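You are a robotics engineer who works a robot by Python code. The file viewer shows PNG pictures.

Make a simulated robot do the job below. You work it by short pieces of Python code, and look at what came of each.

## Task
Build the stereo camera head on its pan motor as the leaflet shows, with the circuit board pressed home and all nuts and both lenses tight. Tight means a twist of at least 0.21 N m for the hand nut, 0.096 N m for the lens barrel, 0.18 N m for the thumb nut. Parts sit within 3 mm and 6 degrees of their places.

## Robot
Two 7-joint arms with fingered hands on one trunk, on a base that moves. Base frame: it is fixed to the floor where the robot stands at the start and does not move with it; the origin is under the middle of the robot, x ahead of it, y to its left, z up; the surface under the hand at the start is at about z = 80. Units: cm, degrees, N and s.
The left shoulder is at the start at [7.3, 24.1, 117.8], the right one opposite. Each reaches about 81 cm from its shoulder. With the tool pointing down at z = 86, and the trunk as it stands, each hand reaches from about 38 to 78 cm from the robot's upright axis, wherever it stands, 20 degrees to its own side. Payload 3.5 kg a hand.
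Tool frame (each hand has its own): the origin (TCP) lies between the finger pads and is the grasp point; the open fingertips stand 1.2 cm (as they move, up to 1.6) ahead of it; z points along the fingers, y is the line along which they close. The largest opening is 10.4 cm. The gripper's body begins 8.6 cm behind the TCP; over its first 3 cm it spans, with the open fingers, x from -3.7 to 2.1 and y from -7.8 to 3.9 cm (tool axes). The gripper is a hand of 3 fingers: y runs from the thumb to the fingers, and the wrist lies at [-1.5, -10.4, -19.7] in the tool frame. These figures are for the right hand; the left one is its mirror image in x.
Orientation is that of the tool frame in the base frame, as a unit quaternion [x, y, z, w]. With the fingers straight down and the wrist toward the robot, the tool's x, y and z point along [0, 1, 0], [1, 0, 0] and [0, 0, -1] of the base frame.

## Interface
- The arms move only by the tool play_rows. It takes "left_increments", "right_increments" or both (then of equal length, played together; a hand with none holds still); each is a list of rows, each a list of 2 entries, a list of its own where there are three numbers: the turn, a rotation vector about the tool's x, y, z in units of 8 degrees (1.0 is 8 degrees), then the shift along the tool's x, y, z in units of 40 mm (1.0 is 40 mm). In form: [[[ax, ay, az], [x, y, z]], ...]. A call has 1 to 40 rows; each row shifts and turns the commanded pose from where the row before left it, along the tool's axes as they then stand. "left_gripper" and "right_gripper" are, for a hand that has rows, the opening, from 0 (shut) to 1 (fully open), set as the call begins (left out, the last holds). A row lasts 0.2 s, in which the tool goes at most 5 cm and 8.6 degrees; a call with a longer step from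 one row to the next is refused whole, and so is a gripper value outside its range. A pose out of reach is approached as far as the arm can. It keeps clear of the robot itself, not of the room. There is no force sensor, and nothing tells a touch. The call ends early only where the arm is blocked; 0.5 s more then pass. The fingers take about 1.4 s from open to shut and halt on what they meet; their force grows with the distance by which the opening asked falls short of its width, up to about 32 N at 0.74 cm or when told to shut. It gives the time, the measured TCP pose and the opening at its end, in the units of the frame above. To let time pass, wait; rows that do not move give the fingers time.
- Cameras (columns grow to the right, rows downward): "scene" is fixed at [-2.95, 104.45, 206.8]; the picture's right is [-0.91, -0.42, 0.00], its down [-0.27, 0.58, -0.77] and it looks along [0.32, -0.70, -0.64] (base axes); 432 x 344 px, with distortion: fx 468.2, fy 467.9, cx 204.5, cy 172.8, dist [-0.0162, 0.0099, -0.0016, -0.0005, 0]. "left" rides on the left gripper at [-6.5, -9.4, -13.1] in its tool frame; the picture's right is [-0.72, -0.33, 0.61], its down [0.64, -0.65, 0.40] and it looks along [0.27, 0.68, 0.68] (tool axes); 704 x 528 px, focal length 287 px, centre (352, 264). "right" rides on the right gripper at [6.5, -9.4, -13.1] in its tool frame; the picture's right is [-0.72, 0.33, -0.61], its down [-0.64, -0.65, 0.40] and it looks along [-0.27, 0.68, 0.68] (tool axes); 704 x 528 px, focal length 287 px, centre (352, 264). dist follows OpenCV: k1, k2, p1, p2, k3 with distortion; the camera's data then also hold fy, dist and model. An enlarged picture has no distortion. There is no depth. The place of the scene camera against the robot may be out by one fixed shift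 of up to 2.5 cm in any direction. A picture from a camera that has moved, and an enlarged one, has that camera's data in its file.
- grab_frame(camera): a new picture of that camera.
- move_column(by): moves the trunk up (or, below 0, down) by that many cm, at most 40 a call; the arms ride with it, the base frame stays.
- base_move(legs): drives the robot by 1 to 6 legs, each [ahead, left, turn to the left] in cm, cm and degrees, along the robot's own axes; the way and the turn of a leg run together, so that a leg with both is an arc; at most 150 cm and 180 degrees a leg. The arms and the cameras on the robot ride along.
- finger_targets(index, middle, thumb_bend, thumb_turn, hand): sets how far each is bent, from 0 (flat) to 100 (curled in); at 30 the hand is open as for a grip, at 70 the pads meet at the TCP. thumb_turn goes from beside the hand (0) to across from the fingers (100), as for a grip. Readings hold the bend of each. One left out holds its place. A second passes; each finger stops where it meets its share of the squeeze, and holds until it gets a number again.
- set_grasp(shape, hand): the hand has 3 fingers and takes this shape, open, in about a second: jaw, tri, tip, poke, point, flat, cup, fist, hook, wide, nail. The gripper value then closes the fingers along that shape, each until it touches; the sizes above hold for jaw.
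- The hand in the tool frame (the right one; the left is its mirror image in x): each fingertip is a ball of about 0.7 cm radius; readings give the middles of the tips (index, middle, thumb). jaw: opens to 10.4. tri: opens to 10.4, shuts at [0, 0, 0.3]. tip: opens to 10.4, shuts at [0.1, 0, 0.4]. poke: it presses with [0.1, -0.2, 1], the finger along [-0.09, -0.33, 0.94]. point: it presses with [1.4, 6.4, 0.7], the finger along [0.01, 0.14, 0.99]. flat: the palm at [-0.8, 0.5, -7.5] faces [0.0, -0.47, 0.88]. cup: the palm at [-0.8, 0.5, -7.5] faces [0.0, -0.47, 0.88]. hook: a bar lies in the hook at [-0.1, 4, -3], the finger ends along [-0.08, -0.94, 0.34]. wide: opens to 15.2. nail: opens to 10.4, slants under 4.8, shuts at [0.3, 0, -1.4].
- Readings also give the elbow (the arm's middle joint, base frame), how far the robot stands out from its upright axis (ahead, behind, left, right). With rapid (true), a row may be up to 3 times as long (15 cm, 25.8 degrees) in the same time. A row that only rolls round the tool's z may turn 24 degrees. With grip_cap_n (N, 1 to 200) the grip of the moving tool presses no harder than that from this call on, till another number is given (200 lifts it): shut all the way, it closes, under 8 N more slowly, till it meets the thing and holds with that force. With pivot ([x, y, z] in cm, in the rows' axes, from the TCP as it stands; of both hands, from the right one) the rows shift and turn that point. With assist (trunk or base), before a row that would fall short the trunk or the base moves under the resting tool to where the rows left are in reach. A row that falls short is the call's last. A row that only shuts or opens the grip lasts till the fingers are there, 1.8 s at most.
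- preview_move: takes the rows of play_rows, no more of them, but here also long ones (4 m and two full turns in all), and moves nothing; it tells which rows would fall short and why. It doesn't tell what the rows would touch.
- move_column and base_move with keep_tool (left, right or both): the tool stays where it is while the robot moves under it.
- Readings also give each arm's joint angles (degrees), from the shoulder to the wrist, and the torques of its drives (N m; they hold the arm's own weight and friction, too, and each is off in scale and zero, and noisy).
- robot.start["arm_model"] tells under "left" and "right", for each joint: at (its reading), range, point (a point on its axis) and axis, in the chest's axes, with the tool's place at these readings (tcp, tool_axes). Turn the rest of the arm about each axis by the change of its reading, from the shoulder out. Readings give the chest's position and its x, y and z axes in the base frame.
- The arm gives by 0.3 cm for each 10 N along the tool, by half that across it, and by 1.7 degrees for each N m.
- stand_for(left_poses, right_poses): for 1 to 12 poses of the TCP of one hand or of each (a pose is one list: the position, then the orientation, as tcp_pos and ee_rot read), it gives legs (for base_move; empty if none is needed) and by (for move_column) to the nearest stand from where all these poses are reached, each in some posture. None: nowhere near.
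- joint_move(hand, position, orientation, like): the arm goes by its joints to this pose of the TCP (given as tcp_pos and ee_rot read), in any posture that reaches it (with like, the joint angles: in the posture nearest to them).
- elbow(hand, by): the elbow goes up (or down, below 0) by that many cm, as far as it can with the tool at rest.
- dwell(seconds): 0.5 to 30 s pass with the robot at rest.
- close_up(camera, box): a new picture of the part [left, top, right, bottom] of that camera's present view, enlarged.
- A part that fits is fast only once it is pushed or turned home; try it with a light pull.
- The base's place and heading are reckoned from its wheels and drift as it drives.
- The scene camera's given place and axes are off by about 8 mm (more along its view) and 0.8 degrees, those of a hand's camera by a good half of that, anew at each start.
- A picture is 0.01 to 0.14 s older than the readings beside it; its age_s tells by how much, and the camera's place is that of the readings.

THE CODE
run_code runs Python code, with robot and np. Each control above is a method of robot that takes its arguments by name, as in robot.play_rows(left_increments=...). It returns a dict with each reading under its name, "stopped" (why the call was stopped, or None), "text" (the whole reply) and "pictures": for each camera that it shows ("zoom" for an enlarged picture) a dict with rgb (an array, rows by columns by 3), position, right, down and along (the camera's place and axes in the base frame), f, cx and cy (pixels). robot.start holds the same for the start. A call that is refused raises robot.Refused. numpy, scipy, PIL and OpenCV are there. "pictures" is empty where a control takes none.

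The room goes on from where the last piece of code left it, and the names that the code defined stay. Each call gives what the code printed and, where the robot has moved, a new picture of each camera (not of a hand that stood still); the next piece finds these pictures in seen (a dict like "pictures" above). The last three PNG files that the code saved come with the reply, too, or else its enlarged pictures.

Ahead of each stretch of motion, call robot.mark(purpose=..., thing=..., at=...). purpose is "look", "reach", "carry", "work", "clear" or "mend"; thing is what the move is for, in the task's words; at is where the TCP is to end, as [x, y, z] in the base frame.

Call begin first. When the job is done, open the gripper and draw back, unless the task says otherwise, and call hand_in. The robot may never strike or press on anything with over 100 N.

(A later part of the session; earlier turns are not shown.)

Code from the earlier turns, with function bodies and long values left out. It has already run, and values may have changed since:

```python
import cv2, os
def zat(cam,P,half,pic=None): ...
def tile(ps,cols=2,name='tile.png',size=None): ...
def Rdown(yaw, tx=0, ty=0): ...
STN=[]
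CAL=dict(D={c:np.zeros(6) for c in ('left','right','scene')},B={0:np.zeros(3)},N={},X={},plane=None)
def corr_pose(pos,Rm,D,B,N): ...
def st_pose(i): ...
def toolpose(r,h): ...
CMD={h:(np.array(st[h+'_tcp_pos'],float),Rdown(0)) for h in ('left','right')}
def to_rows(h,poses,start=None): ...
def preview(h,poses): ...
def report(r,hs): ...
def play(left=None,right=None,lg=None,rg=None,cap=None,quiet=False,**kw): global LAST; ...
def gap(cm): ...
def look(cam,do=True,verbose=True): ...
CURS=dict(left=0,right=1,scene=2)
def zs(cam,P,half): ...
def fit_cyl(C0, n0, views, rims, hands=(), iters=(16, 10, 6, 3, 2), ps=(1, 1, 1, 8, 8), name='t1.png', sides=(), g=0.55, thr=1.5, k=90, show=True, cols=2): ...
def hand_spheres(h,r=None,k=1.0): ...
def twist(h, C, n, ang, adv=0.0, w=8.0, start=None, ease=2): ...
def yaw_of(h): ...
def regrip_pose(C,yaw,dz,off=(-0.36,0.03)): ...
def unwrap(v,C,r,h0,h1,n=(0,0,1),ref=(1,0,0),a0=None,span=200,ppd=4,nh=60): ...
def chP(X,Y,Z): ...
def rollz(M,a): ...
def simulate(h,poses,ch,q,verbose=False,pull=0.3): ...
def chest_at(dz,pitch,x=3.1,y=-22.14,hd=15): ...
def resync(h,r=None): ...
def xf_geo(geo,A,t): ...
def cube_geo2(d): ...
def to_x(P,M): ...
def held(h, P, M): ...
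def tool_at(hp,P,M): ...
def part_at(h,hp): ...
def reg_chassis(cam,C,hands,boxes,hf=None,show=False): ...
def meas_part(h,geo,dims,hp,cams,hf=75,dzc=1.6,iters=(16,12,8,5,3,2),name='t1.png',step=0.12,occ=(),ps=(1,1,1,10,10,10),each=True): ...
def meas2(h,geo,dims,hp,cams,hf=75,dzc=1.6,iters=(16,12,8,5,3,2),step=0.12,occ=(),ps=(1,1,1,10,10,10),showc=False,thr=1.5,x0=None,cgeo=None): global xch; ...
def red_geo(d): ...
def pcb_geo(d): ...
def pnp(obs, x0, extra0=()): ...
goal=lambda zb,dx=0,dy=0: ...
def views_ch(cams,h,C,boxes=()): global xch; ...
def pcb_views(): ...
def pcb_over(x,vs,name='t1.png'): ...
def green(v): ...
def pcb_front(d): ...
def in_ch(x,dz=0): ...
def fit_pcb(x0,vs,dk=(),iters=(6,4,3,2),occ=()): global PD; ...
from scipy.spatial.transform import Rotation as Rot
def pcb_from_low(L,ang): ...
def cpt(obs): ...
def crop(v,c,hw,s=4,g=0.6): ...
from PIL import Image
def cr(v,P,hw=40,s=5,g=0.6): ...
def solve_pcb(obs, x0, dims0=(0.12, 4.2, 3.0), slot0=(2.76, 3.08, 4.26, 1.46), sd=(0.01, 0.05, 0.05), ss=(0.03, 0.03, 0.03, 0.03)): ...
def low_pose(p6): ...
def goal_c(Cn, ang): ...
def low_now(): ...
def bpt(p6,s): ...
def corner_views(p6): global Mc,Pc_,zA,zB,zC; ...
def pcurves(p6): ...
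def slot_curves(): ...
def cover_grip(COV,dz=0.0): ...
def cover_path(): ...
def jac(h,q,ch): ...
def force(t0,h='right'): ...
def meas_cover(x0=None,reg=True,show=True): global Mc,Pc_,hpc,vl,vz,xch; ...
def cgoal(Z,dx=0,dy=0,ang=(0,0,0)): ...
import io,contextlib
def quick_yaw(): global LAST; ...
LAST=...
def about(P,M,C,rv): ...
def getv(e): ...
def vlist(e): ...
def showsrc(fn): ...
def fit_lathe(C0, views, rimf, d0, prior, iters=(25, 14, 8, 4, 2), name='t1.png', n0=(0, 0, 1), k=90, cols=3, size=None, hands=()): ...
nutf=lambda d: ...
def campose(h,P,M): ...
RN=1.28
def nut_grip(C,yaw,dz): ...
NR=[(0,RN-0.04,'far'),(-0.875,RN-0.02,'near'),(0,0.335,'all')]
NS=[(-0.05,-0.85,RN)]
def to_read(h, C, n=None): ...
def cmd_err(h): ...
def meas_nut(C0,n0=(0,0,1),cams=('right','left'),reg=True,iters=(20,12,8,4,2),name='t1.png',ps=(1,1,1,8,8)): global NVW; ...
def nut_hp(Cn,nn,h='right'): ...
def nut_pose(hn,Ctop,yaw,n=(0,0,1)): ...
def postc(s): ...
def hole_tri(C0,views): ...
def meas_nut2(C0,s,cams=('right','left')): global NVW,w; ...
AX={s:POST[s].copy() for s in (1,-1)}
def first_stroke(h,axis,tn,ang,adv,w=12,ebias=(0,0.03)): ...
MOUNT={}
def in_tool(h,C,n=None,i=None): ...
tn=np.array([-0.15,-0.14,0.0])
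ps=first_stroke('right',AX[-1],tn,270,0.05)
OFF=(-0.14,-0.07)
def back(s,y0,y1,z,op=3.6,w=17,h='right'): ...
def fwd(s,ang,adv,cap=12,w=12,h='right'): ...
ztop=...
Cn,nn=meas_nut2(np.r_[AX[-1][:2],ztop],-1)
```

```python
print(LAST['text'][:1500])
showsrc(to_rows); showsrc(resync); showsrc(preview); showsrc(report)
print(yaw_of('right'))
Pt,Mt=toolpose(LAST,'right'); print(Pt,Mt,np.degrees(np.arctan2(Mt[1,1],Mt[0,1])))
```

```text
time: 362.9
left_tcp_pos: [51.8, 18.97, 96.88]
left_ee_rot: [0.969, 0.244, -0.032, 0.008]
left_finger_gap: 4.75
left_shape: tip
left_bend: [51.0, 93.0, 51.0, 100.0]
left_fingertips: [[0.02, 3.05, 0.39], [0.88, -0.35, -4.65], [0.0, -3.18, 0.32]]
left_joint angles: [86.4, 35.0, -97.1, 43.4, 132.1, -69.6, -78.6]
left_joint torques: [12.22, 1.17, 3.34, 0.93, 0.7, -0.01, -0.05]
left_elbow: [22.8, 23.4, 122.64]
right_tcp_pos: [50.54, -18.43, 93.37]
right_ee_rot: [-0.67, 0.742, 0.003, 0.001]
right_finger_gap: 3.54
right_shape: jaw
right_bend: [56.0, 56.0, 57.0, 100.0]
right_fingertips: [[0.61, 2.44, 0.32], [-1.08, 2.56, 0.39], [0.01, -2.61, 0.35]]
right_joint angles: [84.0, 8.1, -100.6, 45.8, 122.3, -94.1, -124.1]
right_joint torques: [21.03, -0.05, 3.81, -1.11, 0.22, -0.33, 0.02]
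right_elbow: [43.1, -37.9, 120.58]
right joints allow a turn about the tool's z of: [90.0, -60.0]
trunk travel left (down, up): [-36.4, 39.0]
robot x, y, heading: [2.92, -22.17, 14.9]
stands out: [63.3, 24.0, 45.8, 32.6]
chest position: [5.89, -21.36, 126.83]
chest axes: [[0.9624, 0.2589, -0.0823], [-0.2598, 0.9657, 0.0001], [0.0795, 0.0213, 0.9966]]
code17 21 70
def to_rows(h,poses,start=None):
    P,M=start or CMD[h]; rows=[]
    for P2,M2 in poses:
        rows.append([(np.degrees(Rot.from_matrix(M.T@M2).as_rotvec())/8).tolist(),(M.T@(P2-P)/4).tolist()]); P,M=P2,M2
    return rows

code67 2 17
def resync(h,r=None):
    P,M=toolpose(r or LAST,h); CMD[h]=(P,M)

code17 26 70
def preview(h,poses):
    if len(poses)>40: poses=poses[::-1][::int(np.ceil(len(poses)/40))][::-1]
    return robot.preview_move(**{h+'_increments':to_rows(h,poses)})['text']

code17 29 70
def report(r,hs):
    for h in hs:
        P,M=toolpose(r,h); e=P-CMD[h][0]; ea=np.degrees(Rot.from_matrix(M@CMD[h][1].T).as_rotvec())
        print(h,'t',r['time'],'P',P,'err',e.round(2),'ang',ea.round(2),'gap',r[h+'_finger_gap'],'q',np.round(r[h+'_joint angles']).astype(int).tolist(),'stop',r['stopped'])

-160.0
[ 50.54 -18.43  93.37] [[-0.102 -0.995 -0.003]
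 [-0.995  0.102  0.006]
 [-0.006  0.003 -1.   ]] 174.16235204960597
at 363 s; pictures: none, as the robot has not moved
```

```python
CMD['right']=(Pt+np.array([0.0,-0.02,0.08]),Rdown(174.2))
_play0=play
def play(left=None,right=None,lg=None,rg=None,cap=None,quiet=False,**kw):
    r=_play0(left=left,right=right,lg=lg,rg=rg,cap=cap,quiet=quiet,**kw)
    for h,p in (('left',left),('right',right)):
        if p is None: continue
        P,M=toolpose(r,h); ea=np.degrees(Rot.from_matrix(M@CMD[h][1].T).magnitude())
        if ea>3 or np.linalg.norm(P-CMD[h][0])>2.2:
            print('OFF TRACK',h,ea,P-CMD[h][0]); print([l for l in r['text'].split('\n') if not l.startswith(('left_','right_'))]); raise RuntimeError('off track')
    return r
def pv(h,ps,rapid=True):
    try: t=robot.preview_move(**{h+'_increments':to_rows(h,ps)})['text']
    except robot.Refused as e: t=str(e)
    return t.startswith('every row is in reach'),t
def back(s,y0,y1,z,op=3.6,w=14,h='right'):
    C=np.r_[AX[s][:2]+np.array([0,0.03]),z]
    P,M=CMD[h]; st=regrip_pose(C,y0,0.15,OFF)
    play(**{h:[((P+st[0])/2,M),st],h[0]+'g':gap(op)},quiet=True)
    for ww in (w,11,9,8):
        ps=twist(h,C,[0,0,1],y1-y0,0,w=ww); N=len(ps)
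        ps=[(p-np.array([0,0,0.15*np.clip((i-(N-4))/3,0,1)]),m) for i,(p,m) in enumerate(ps)]
        ok,t=pv(h,ps)
        if ok: break
        print('w',ww,t[:200])
    if not ok: raise RuntimeError('back swing not in reach')
    return play(**{h:ps},rapid=True)
def fwd(s,ang,adv,cap=12,w=12,h='right'):
    C=np.r_[AX[s][:2]+np.array([0,0.03]),0]
    ps=twist(h,C,[0,0,-1],ang,adv,w=w); ok,t=pv(h,ps)
    if not ok: raise RuntimeError(t)
    play(**{h:[CMD[h]],h[0]+'g':0.0},cap=cap,quiet=True); print('  tips',LAST[h+'_fingertips'])
    r=play(**{h:ps},rapid=True); print('  tips',LAST[h+'_fingertips']); return r
g=regrip_pose(np.r_[AX[-1][:2]+np.array([0,0.03]),93.3],174.2,0,OFF)
print(g[0]-CMD['right'][0])
play(right=[g],quiet=True)
fwd(-1,240,0.1)
back(-1,yaw_of('right'),200,93.24)
Cn,nn=meas_nut2(np.r_[AX[-1][:2],93.17],-1); print(in_tool('right',Cn))
```

```text
[-0.212  0.082 -0.15 ]
  tips [[0.57, 1.63, 0.46], [-1.08, 1.64, 0.43], [0.11, -1.64, 0.26]]
right t 369.7 P [ 50.59 -17.93  93.15] err [ 0.02  0.31 -0.05] ang [ 0.38 -0.15 -0.19] gap 1.69 q [82, 5, -99, 78, 64, -111, 155] stop None
  tips [[0.57, 1.51, 0.37], [-1.08, 1.64, 0.43], [0.12, -1.59, 0.3]]
right t 376.7 P [ 50.49 -18.4   93.06] err [ 0.1  -0.01 -0.18] ang [-0.08  0.48 -0.21] gap 3.47 q [84, -2, -105, 35, 116, -105, -148] stop None
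station 133 right 0
station 134 left 44
hole [ 50.392 -18.265  93.198] [[0.4, -0.7], [-0.4, 1.1]]
cyl [ 50.391 -18.258  93.172] n [0.001 0.002 1.   ] tilt 0.1
nut bottom rel post [-0.022  0.006 -1.104]
[-0.225  0.058  0.03 ]
at 377 s; pictures: scene, right, t1.png
```

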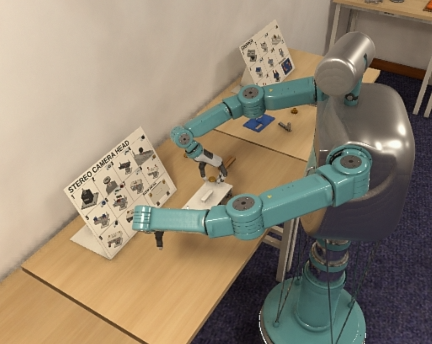

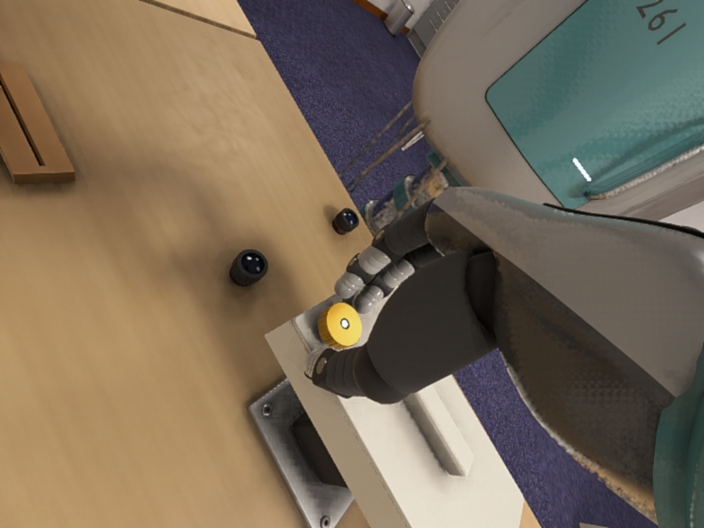

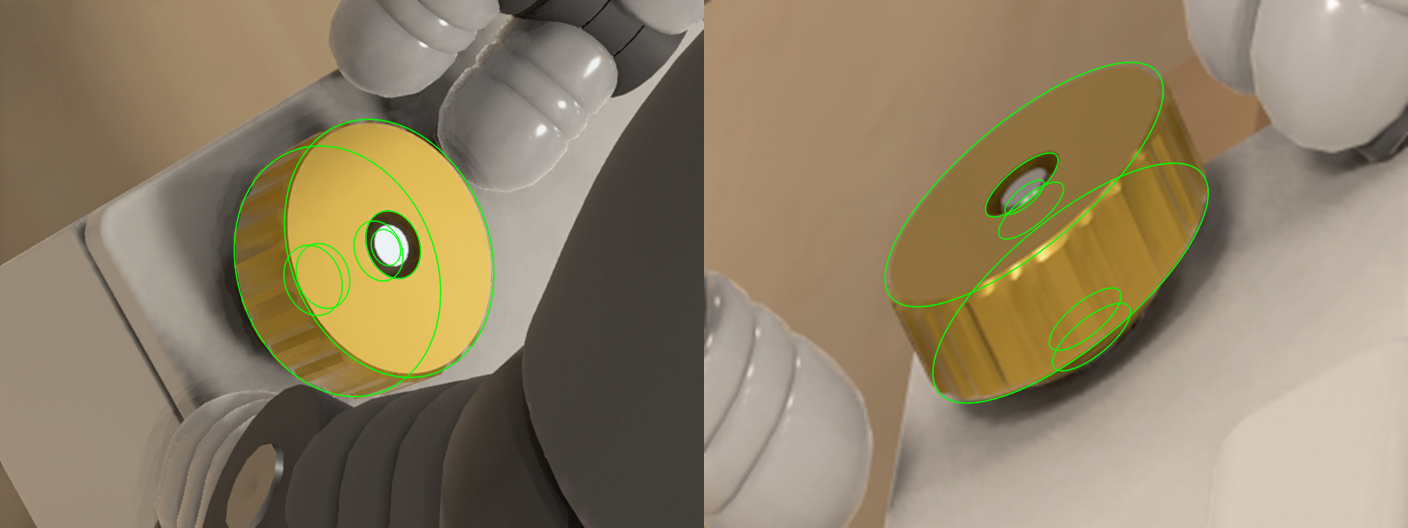

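```python
P,M=CMD['right']; CMD['right']=(P+np.array([0.09,0.03,-0.05]),M)
g=regrip_pose(np.r_[AX[-1][:2]+np.array([0,0.03]),93.26],200,0,OFF)
play(right=[g],quiet=True)
fwd(-1,268,0.05)
print(LAST['right_joint torques'])
back(-1,yaw_of('right'),200,93.24)
Cn,nn=meas_nut2(np.r_[AX[-1][:2],93.1],-1); print(in_tool('right',Cn))
```

```text
tips [[0.59, 1.6, 0.37], [-1.06, 1.56, 0.4], [0.08, -1.7, 0.25]]
right t 384.2 P [ 50.68 -18.16  93.13] err [ 0.11  0.09 -0.08] ang [-0.36  0.05 -0.21] gap 1.67 q [82, 4, -100, 76, 66, -111, 156] stop None
  tips [[0.59, 1.6, 0.37], [-1.18, 1.5, 0.34], [0.08, -1.7, 0.25]]
[19.57, 0.39, 4.66, -0.11, -0.27, -1.39, 0.07]
right t 391.0 P [ 50.49 -18.33  93.08] err [ 0.1   0.06 -0.16] ang [-0.06  0.32  0.04] gap 3.55 q [85, -2, -107, 35, 117, -104, -148] stop None
station 135 right 0
station 136 left 44
hole [ 50.294 -18.298  93.039] [[6.9, -10.6], [-6.6, 17.2]]
cyl [ 50.445 -18.278  93.087] n [0.001 0.006 1.   ] tilt 0.3
nut bottom rel post [ 0.033 -0.018 -1.188]
[-0.097 -0.012  0.065]
at 391 s; pictures: scene, t1.png
```

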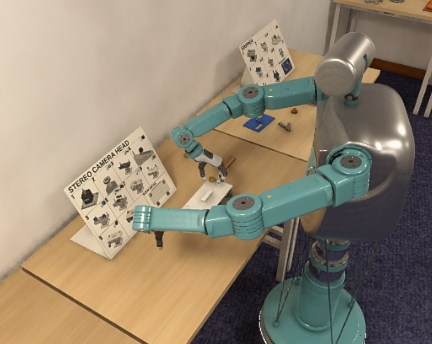

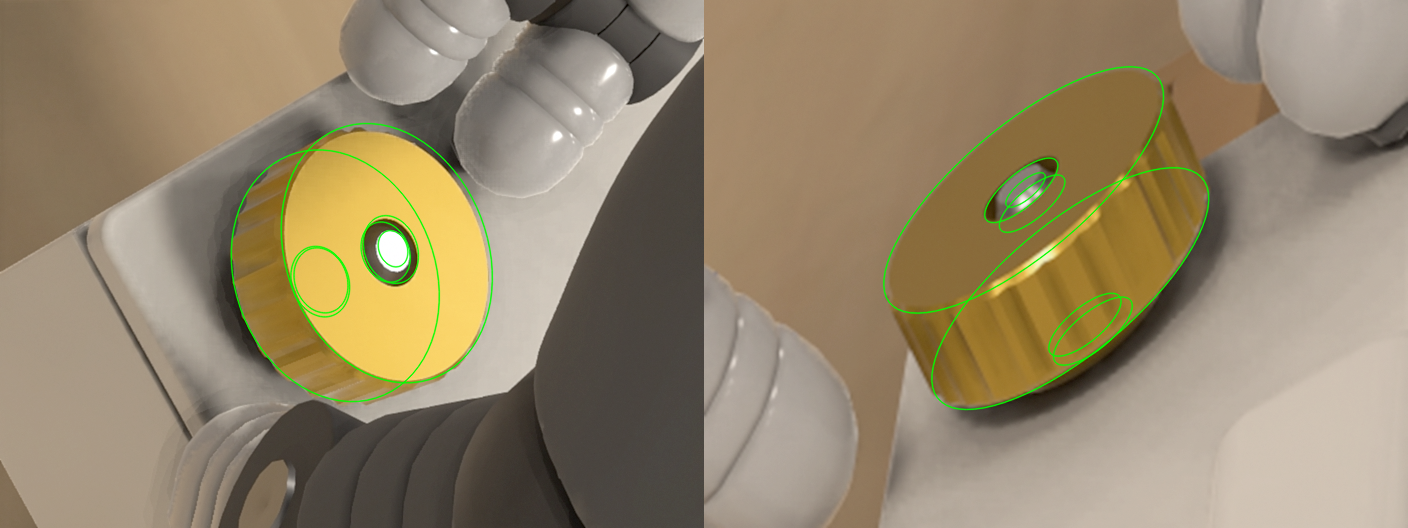

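```python
showsrc(zat)
NS_LOG=[]
def nsnap(Cw,tag,h='right'):
    look(h,do=False)
    Pt,Mt=toolpose(LAST,h)
    v=zs(h,np.array(Cw)-[0,0,0.4],42)
    with contextlib.redirect_stdout(io.StringIO()):
        C,_=fit_cyl(Cw,(0,0,1),[v],NR,hand_spheres(h,k=0.95),sides=NS,iters=(20,12,6,3,2),ps=(0.3,0.3,0.002,0.002,0.002),show=False)
    yw=np.degrees(np.arctan2(Mt[1,1],Mt[0,1]))
    I=unwrap(v,C,RN-0.03,0.12,-0.95,ref=Mt[:,1]*np.array([1,1,0]),a0=128,span=140,ppd=5,nh=70)
    d=dict(v=v,C=C,yaw=yw,I=I,tag=tag,vl=zs('left',np.array(Cw)-[0,0,0.4],12),r=LAST,tool=in_tool(h,C)); NS_LOG.append(d); return d
def nshow(L,name='t1.png'):
    rows=[]
    for d in L:
        G=d['I'].astype(float); G=G/np.percentile(G[...,0],95)*230; J=np.clip(G,0,255).astype(np.uint8).copy()
        for x in range(0,J.shape[1],50): J[:4,x]=(0,255,0)
        cv2.putText(J,'%s %.0f'%(d['tag'],d['yaw']),(3,60),0,0.45,(255,255,255),1); rows.append(J)
    A=np.vstack(rows); A=cv2.resize(A,None,fx=1.6,fy=1.6,interpolation=cv2.INTER_CUBIC); Image.fromarray(A).save(name)
Cw=np.r_[AX[-1][:2],93.08]
play(right=[CMD['right']],rg=0.0,cap=12,quiet=True)
nsnap(Cw,'grip')
Ca=np.r_[AX[-1][:2]+np.array([0,0.03]),0]
play(right=twist('right',Ca,[0,0,-1],70,0.0,w=11),rapid=True); nsnap(Cw,'+70')
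nshow(NS_LOG); tile([NS_LOG[0]['v'],NS_LOG[1]['v']],2,'t2.png'); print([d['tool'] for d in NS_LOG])
```

```text
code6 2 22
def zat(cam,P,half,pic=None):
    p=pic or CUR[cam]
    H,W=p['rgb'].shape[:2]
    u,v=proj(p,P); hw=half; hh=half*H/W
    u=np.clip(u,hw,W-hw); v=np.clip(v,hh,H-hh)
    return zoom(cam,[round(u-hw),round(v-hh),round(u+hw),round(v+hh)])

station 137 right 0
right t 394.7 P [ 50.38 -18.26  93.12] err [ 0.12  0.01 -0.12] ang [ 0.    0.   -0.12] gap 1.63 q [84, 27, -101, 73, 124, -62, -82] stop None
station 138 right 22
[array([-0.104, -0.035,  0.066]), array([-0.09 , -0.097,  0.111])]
at 395 s; pictures: scene, right, t1.png, t2.png
```

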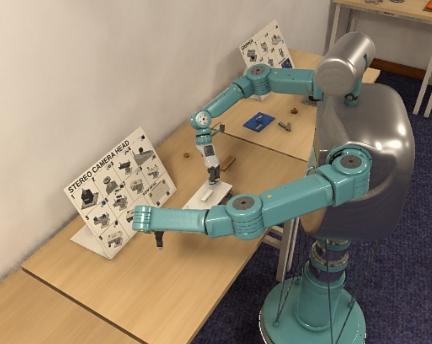

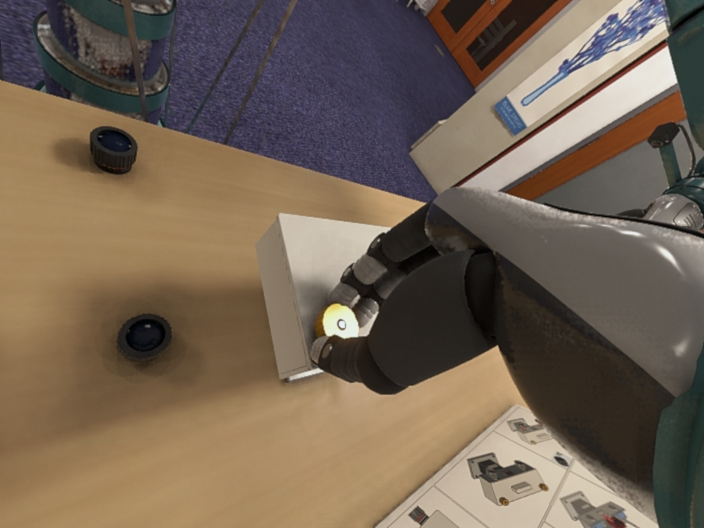

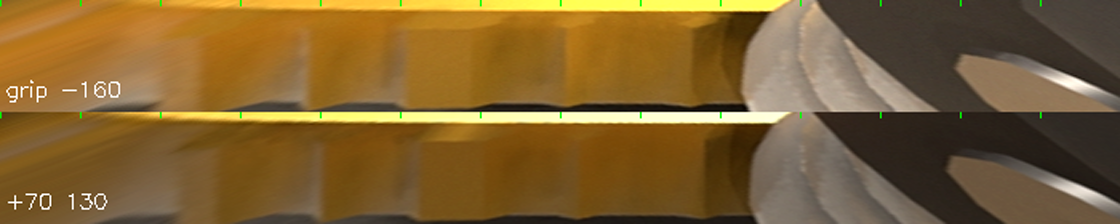

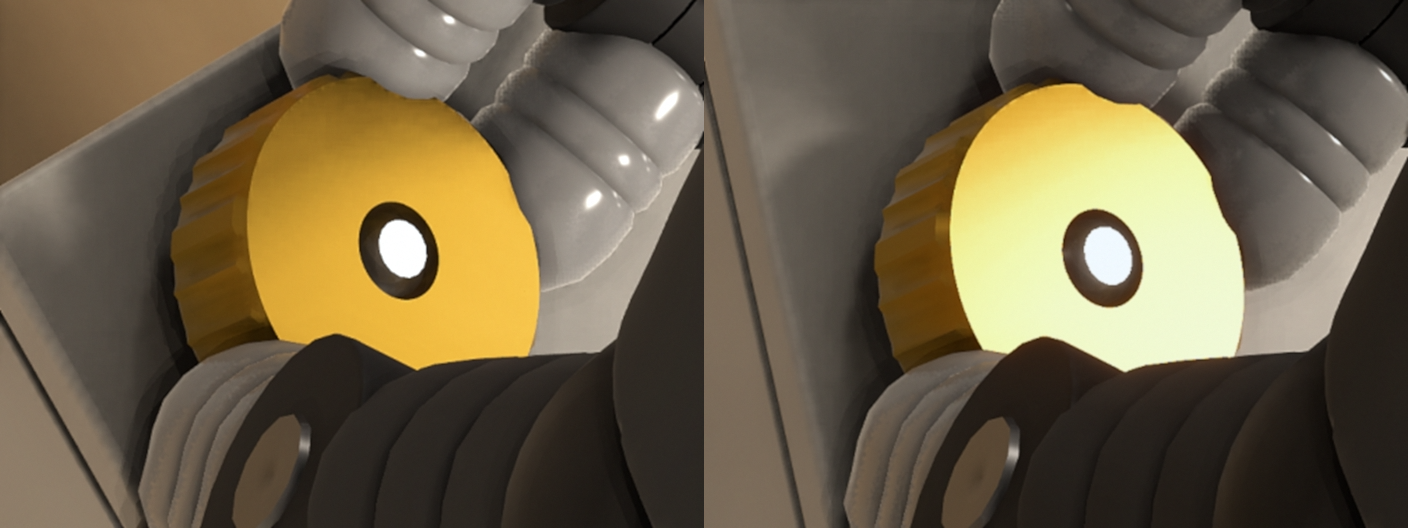

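```python
play(right=twist('right',Ca,[0,0,-1],75,0.0,w=11),rapid=True); nsnap(Cw,'+75')
nshow(NS_LOG); print(NS_LOG[-1]['tool'],LAST['right_fingertips'])
```

```text
right t 396.9 P [ 50.58 -18.12  93.07] err [ 0.24 -0.02 -0.17] ang [ 0.03  0.11 -0.02] gap 1.66 q [90, 37, -112, 108, 46, -41, 54] stop None
station 139 right 50
[-0.091 -0.174  0.039] [[0.62, 1.44, 0.36], [-1.13, 1.32, 0.33], [0.0, -1.74, 0.32]]
at 397 s; pictures: scene, right, t1.png
```

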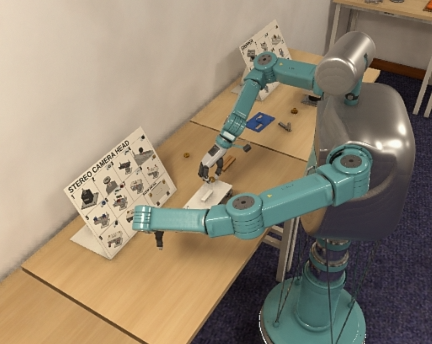

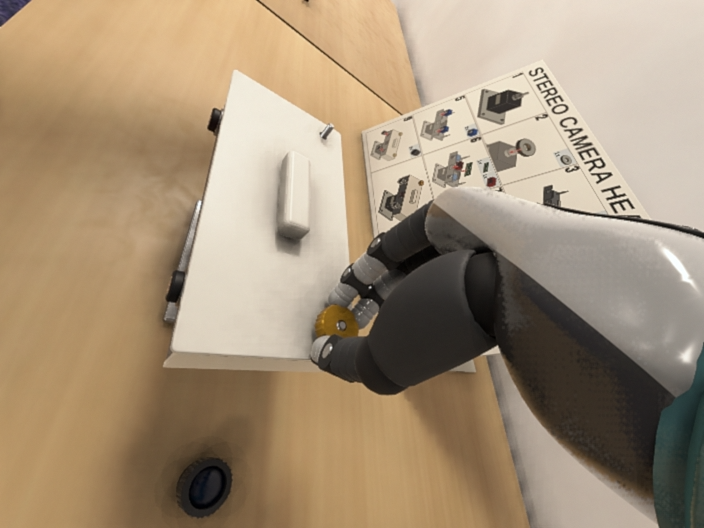

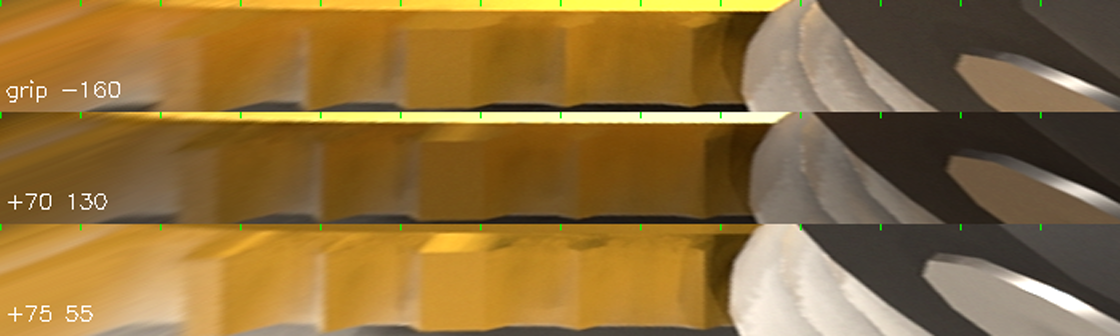

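```python
play(right=twist('right',Ca,[0,0,-1],62,0.0,w=11),rapid=True); nsnap(Cw,'+62')
nshow(NS_LOG[-3:]); print(NS_LOG[-1]['tool'],LAST['right_fingertips'])
```

```text
right t 398.8 P [ 50.58 -18.19  93.15] err [ 0.08 -0.08 -0.09] ang [-0.15  0.17 -0.13] gap 1.62 q [79, 22, -99, 106, 37, -93, 111] stop None
station 140 right 46
[-0.124 -0.151  0.078] [[0.62, 1.44, 0.36], [-1.13, 1.32, 0.33], [0.0, -1.74, 0.32]]
at 399 s; pictures: scene, right, t1.png
```

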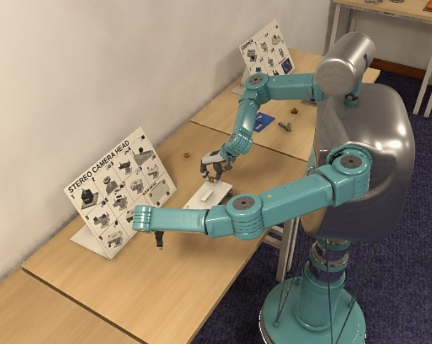

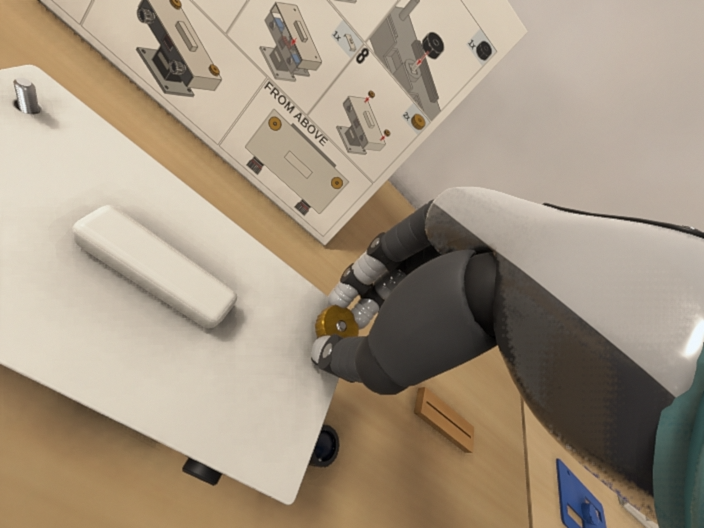

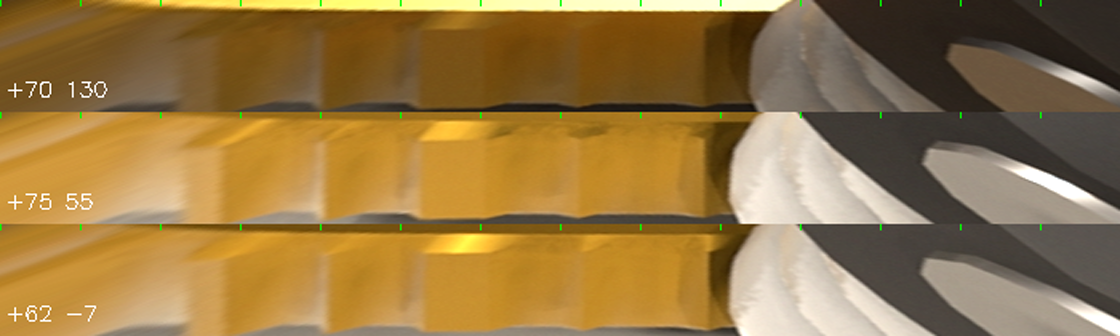

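```python
ps=twist('right',Ca,[0,0,-1],58,0.0,w=10); print(pv('right',ps)[0])
play(right=ps,rapid=True); nsnap(Cw,'+58')
nshow(NS_LOG[-3:]); print(NS_LOG[-1]['tool'],LAST['right_fingertips'],LAST['right_joint torques'])
```

```text
True
right t 400.7 P [ 50.71 -18.15  93.15] err [ 0.14  0.09 -0.09] ang [-0.02  0.11 -0.04] gap 1.69 q [82, 5, -99, 78, 64, -111, 154] stop None
station 141 right 7
[-0.224 -0.021  0.149] [[0.62, 1.44, 0.36], [-1.11, 1.41, 0.44], [-0.05, -1.74, 0.25]] [18.15, -1.56, 4.94, 0.04, -0.3, -0.39, 0.04]
at 401 s; pictures: scene, right, t1.png
```

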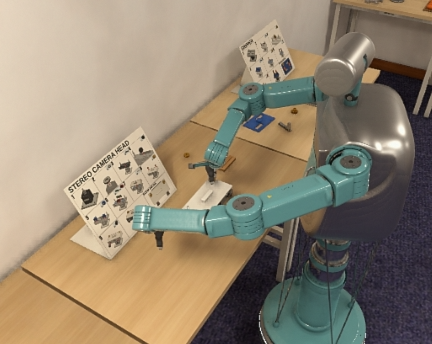

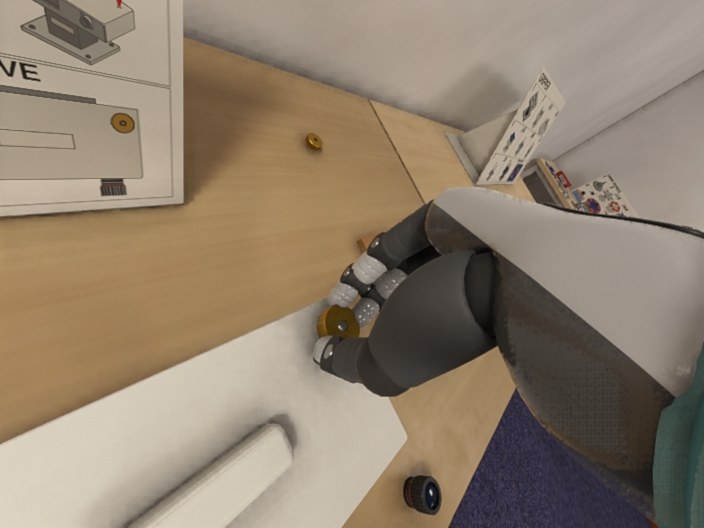

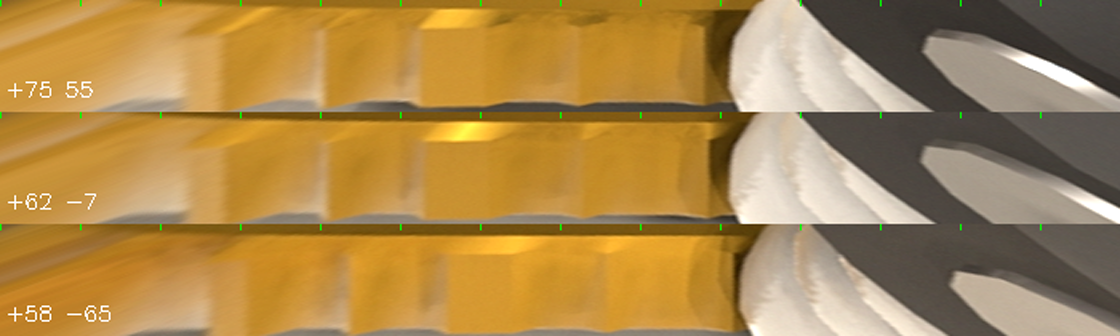

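```python
P,M=CMD['right']; CMD['right']=(P+np.array([0.1,0.0,0.0]),M)
back(-1,-65,75,93.22)
Cw=np.r_[AX[-1][:2],93.02]
play(right=[CMD['right']],rg=0.0,cap=14,quiet=True); print(LAST['right_fingertips'])
nsnap(Cw,'grip')
play(right=twist('right',Ca,[0,0,-1],60,0.0,w=10),rapid=True); nsnap(Cw,'+60')
nshow(NS_LOG[-2:]); print([d['tool'] for d in NS_LOG[-2:]],LAST['right_fingertips'],LAST['right_joint torques'])
tile([NS_LOG[-2]['v'],NS_LOG[-1]['v'],NS_LOG[-1]['vl']],3,'t2.png',size=(600,450))
```

```text
right t 405.4 P [ 50.24 -18.02  93.09] err [-0.05  0.11 -0.13] ang [ 0.    0.   -0.06] gap 3.64 q [106, 29, -134, 102, 74, -14, 25] stop None
[[0.63, 1.36, 0.29], [-1.07, 1.6, 0.32], [-0.05, -1.84, 0.15]]
station 142 right 6
right t 409.2 P [ 50.48 -17.86  93.15] err [ 0.04  0.22 -0.07] ang [ 0.16  0.02 -0.05] gap 1.78 q [86, 28, -108, 112, 36, -74, 99] stop None
station 143 right 75
[array([-0.233, -0.134,  0.069]), array([-0.387, -0.044,  0.217])] [[0.59, 1.31, 0.31], [-1.15, 1.55, 0.34], [-0.24, -1.82, 0.22]] [15.57, 1.99, 5.28, 0.61, -0.23, -0.97, 0.03]
at 409 s; pictures: scene, right, t1.png, t2.png
```

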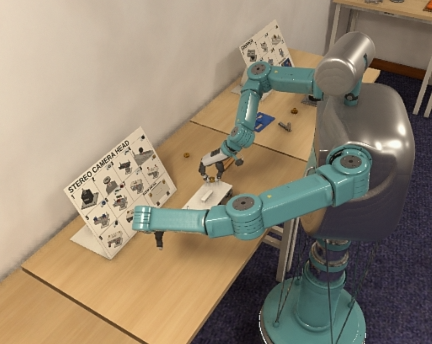

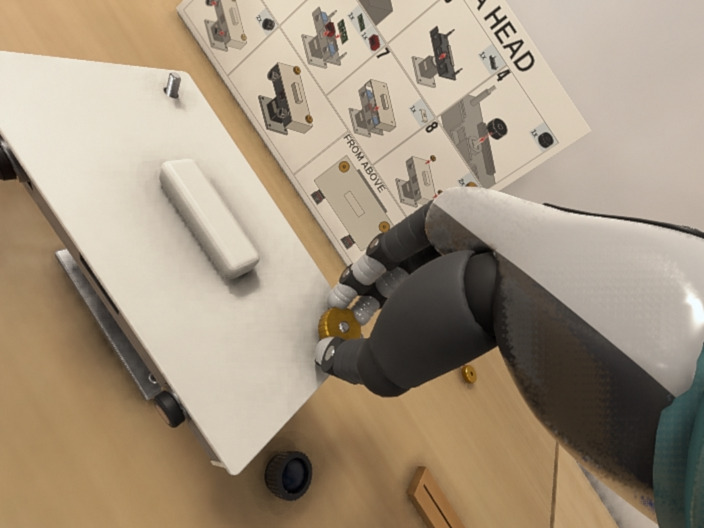

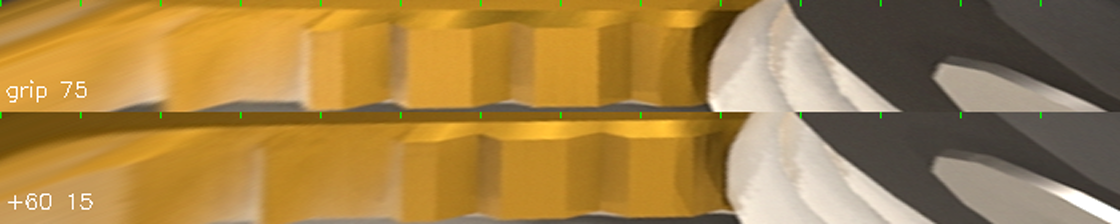

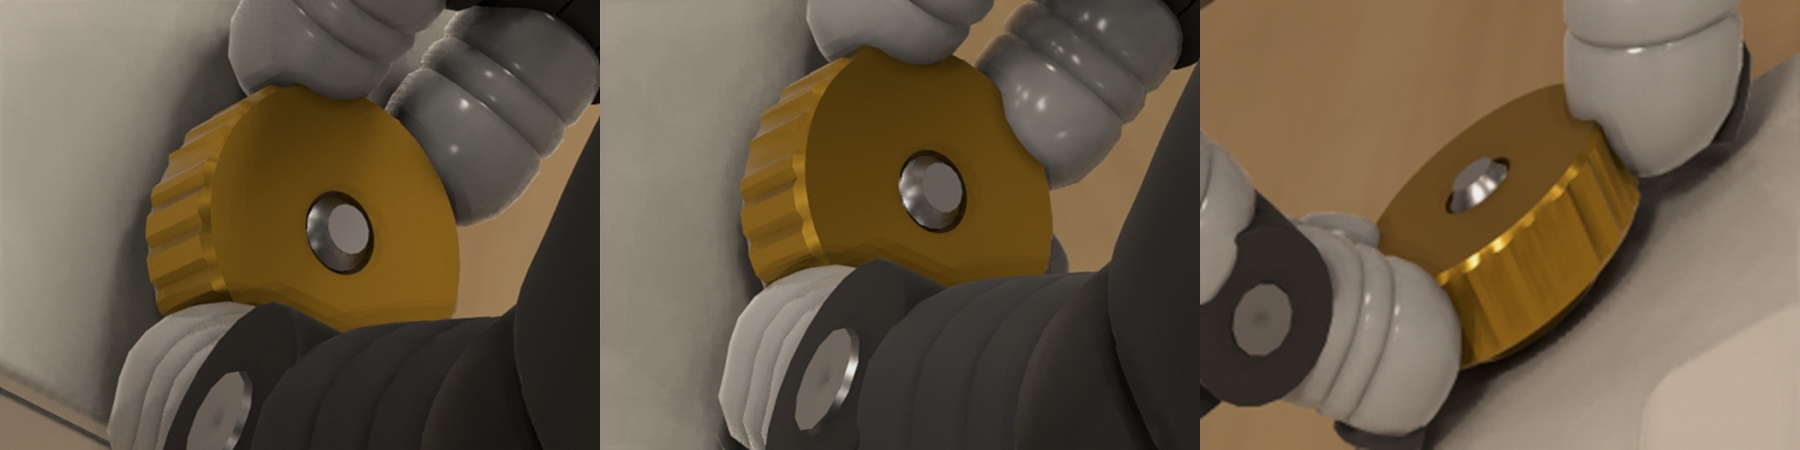

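```python
P,M=CMD['right']
g=(P+M@np.array([-0.16,0,0.03]),M)
play(right=[(P,M),g,g],rg=gap(3.2))
d=nsnap(Cw,'open'); print(d['tool'])
Cn,nn=meas_nut2(Cw,-1); print(in_tool('right',Cn))
```

```text
right t 410.7 P [ 50.44 -18.3   93.23] err [-0.04 -0.06  0.04] ang [ 0.07  0.09 -0.21] gap 3.34 q [86, 28, -108, 112, 36, -74, 99] stop None
station 144 right 75
[-0.08   0.004  0.125]
station 145 right 75
station 146 left 44
hole [ 50.251 -18.167  93.217] [[-11.8, 7.6], [-15.9, -3.2]]
cyl [ 50.336 -18.205  93.216] n [ 0.033 -0.016  0.999] tilt 2.1
nut bottom rel post [-0.115  0.081 -1.058]
[ 0.013 -0.135 -0.085]
at 411 s; pictures: scene, right, t1.png
```

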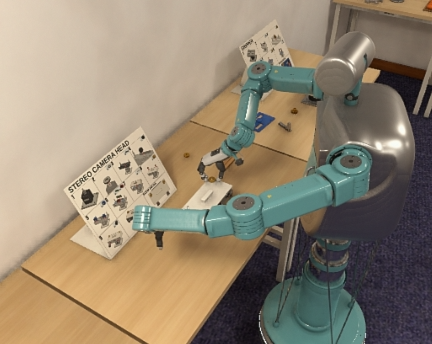

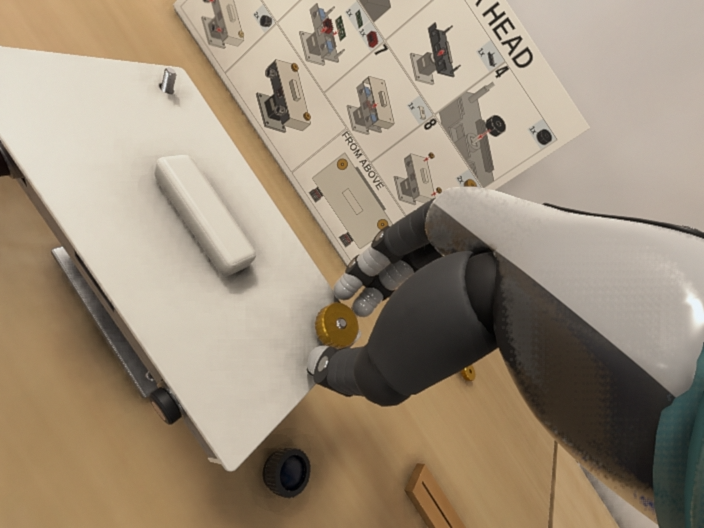

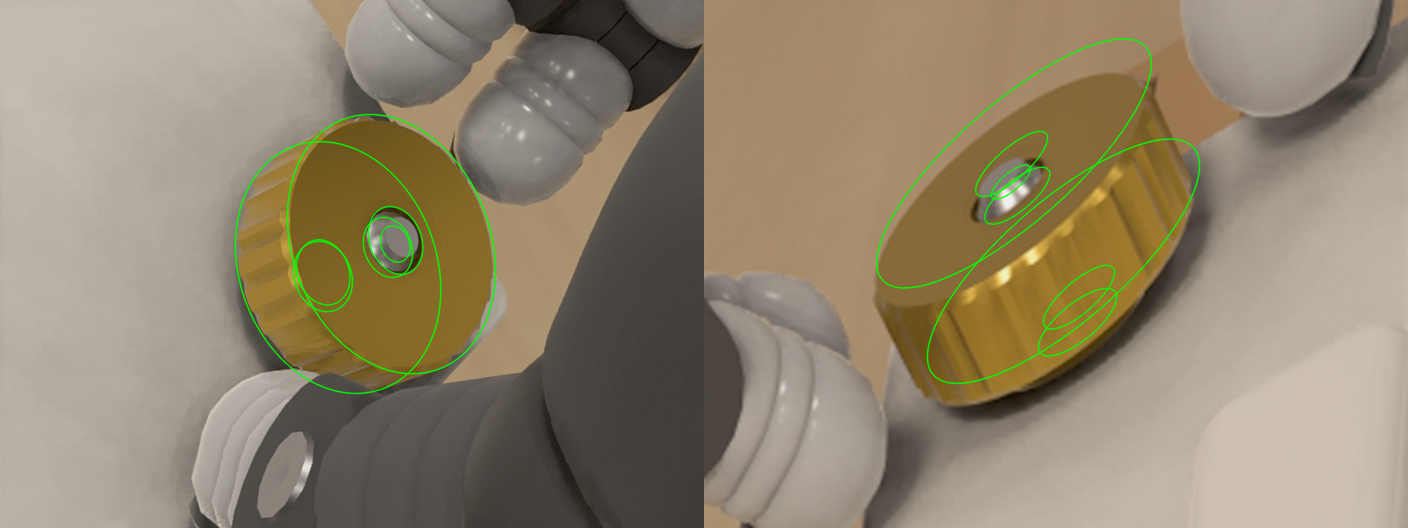

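```python
play(right=[CMD['right']],rg=0.0,cap=22); print(LAST['right_fingertips'],LAST['right_joint torques'])
nsnap(Cw,'grip22')
P,M=CMD['right']; Cb=P+M@np.array([-0.1,-0.03,0])
play(right=twist('right',Cb,[0,0,-1],30,0.0,w=6)); nsnap(Cw,'+30')
print([d['tool'] for d in NS_LOG[-2:]],LAST['right_fingertips'],LAST['right_joint torques'])
def lstrip(d,Cw):
    return unwrap(d['vl'],np.array(Cw),RN-0.03,0.12,-0.95,a0=104,span=140,ppd=5,nh=70)
def nshow2(L,Cw,name='t1.png'):
    rows=[]
    for key in ('I','L'):
        for d in L:
            G=(d['I'] if key=='I' else lstrip(d,Cw)).astype(float); G=G/np.percentile(G[...,0],95)*230; J=np.clip(G,0,255).astype(np.uint8).copy()
            for x in range(0,J.shape[1],50): J[:4,x]=(0,255,0)
            cv2.putText(J,'%s %s %.0f'%('hand' if key=='I' else 'world',d['tag'],d['yaw']),(3,60),0,0.45,(255,255,255),1); rows.append(J)
    A=np.vstack(rows); A=cv2.resize(A,None,fx=1.6,fy=1.6,interpolation=cv2.INTER_CUBIC); Image.fromarray(A).save(name)
nshow2(NS_LOG[-3:],Cw)
```

```text
right t 412.2 P [ 50.44 -18.3   93.11] err [-0.04 -0.06 -0.08] ang [ 0.07  0.09 -0.21] gap 1.58 q [86, 28, -108, 112, 36, -74, 99] stop None
[[0.65, 1.63, 0.38], [-1.09, 1.4, 0.41], [-0.16, -1.58, 0.3]] [16.22, 0.17, 5.83, 1.29, -0.4, 0.45, 0.04]
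station 147 right 75
right t 414.0 P [ 50.46 -18.25  93.12] err [-0.08  0.   -0.07] ang [0.02 0.16 0.21] gap 1.48 q [82, 19, -103, 104, 42, -96, 120] stop None
station 148 right 40
[array([-0.06 ,  0.047,  0.101]), array([-0.161,  0.042,  0.202])] [[0.75, 1.39, 0.45], [-1.0, 1.5, 0.41], [-0.49, -1.67, 0.17]] [16.78, 0.72, 4.91, 0.07, -0.36, -1.17, 0.09]
at 414 s; pictures: scene, right, t1.png
```

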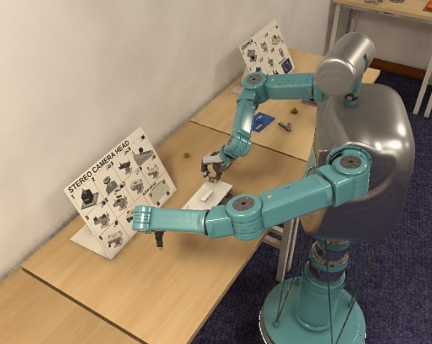

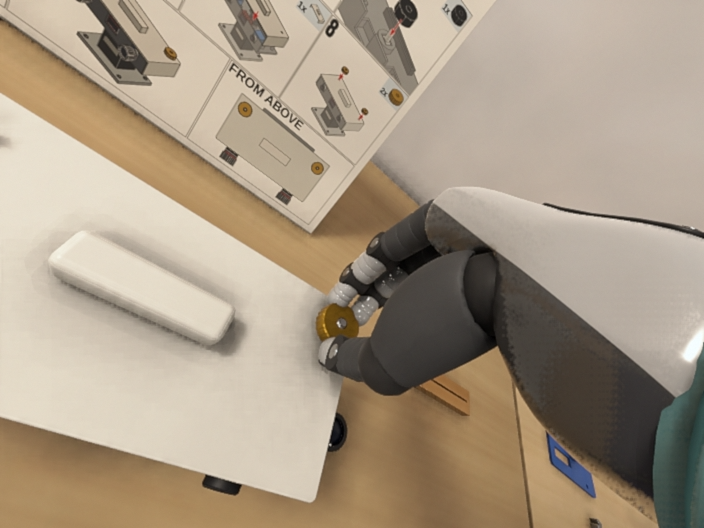

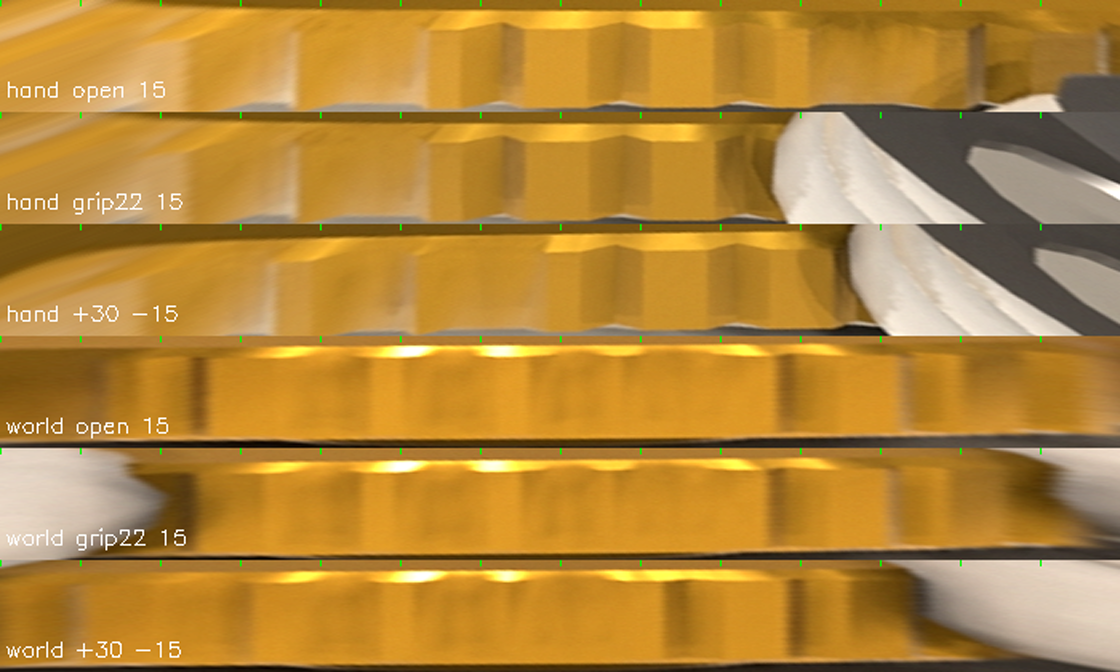

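```python
def final_turn(Cw,cap=24,ang=28,backang=30,toff=(-0.16,-0.03),h='right',op=3.3):
    P,M=CMD[h]; Cb=P+M@np.array([toff[0],toff[1],0])
    up=np.array([0,0,0.1])
    ps=[(P,M),(P+up,M)]+twist(h,Cb,[0,0,1],backang,0,w=8,start=(P+up,M),ease=1); ps[-1]=(ps[-1][0]-up,ps[-1][1])
    play(**{h:ps,h[0]+'g':gap(op)}); a=nsnap(Cw,'open',h)
    play(**{h:[CMD[h]],h[0]+'g':0.0},cap=cap); print(LAST[h+'_fingertips'],LAST[h+'_joint torques']); b=nsnap(Cw,'grip',h)
    P,M=CMD[h]; Cb=P+M@np.array([toff[0],toff[1],0])
    play(**{h:twist(h,Cb,[0,0,-1],ang,0.0,w=6)}); print(LAST[h+'_fingertips'],LAST[h+'_joint torques']); c=nsnap(Cw,'+%d'%ang,h)
    print([d['tool'] for d in (a,b,c)])
final_turn(Cw,toff=(-0.1,-0.03))
nshow2(NS_LOG[-4:],Cw)
```

```text
right t 416.6 P [ 50.38 -18.27  93.08] err [-0.1  -0.03 -0.11] ang [ 0.07  0.09 -0.3 ] gap 3.26 q [86, 28, -109, 112, 36, -74, 99] stop None
station 149 right 76
right t 417.7 P [ 50.38 -18.22  93.05] err [-0.1   0.02 -0.14] ang [ 0.07  0.09 -0.3 ] gap 1.83 q [86, 28, -108, 112, 36, -74, 99] stop None
[[0.58, 1.61, 0.41], [-0.98, 1.55, 0.38], [-0.02, -1.84, 0.33]] [15.75, -0.15, 5.21, 1.18, -0.34, -0.08, -0.03]
station 150 right 77
right t 419.4 P [ 50.38 -18.22  93.04] err [-0.15  0.03 -0.15] ang [0.11 0.23 0.34] gap 1.37 q [83, 20, -103, 105, 42, -94, 119] stop None
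[[0.68, 1.41, 0.39], [-1.03, 1.44, 0.42], [-0.47, -1.65, 0.14]] [16.49, -0.13, 5.37, 0.24, -0.31, -0.51, 0.12]
station 151 right 43
[array([-0.059, -0.009,  0.212]), array([-0.097, -0.039,  0.174]), array([-0.134,  0.033,  0.213])]
at 419 s; pictures: scene, t1.png
```

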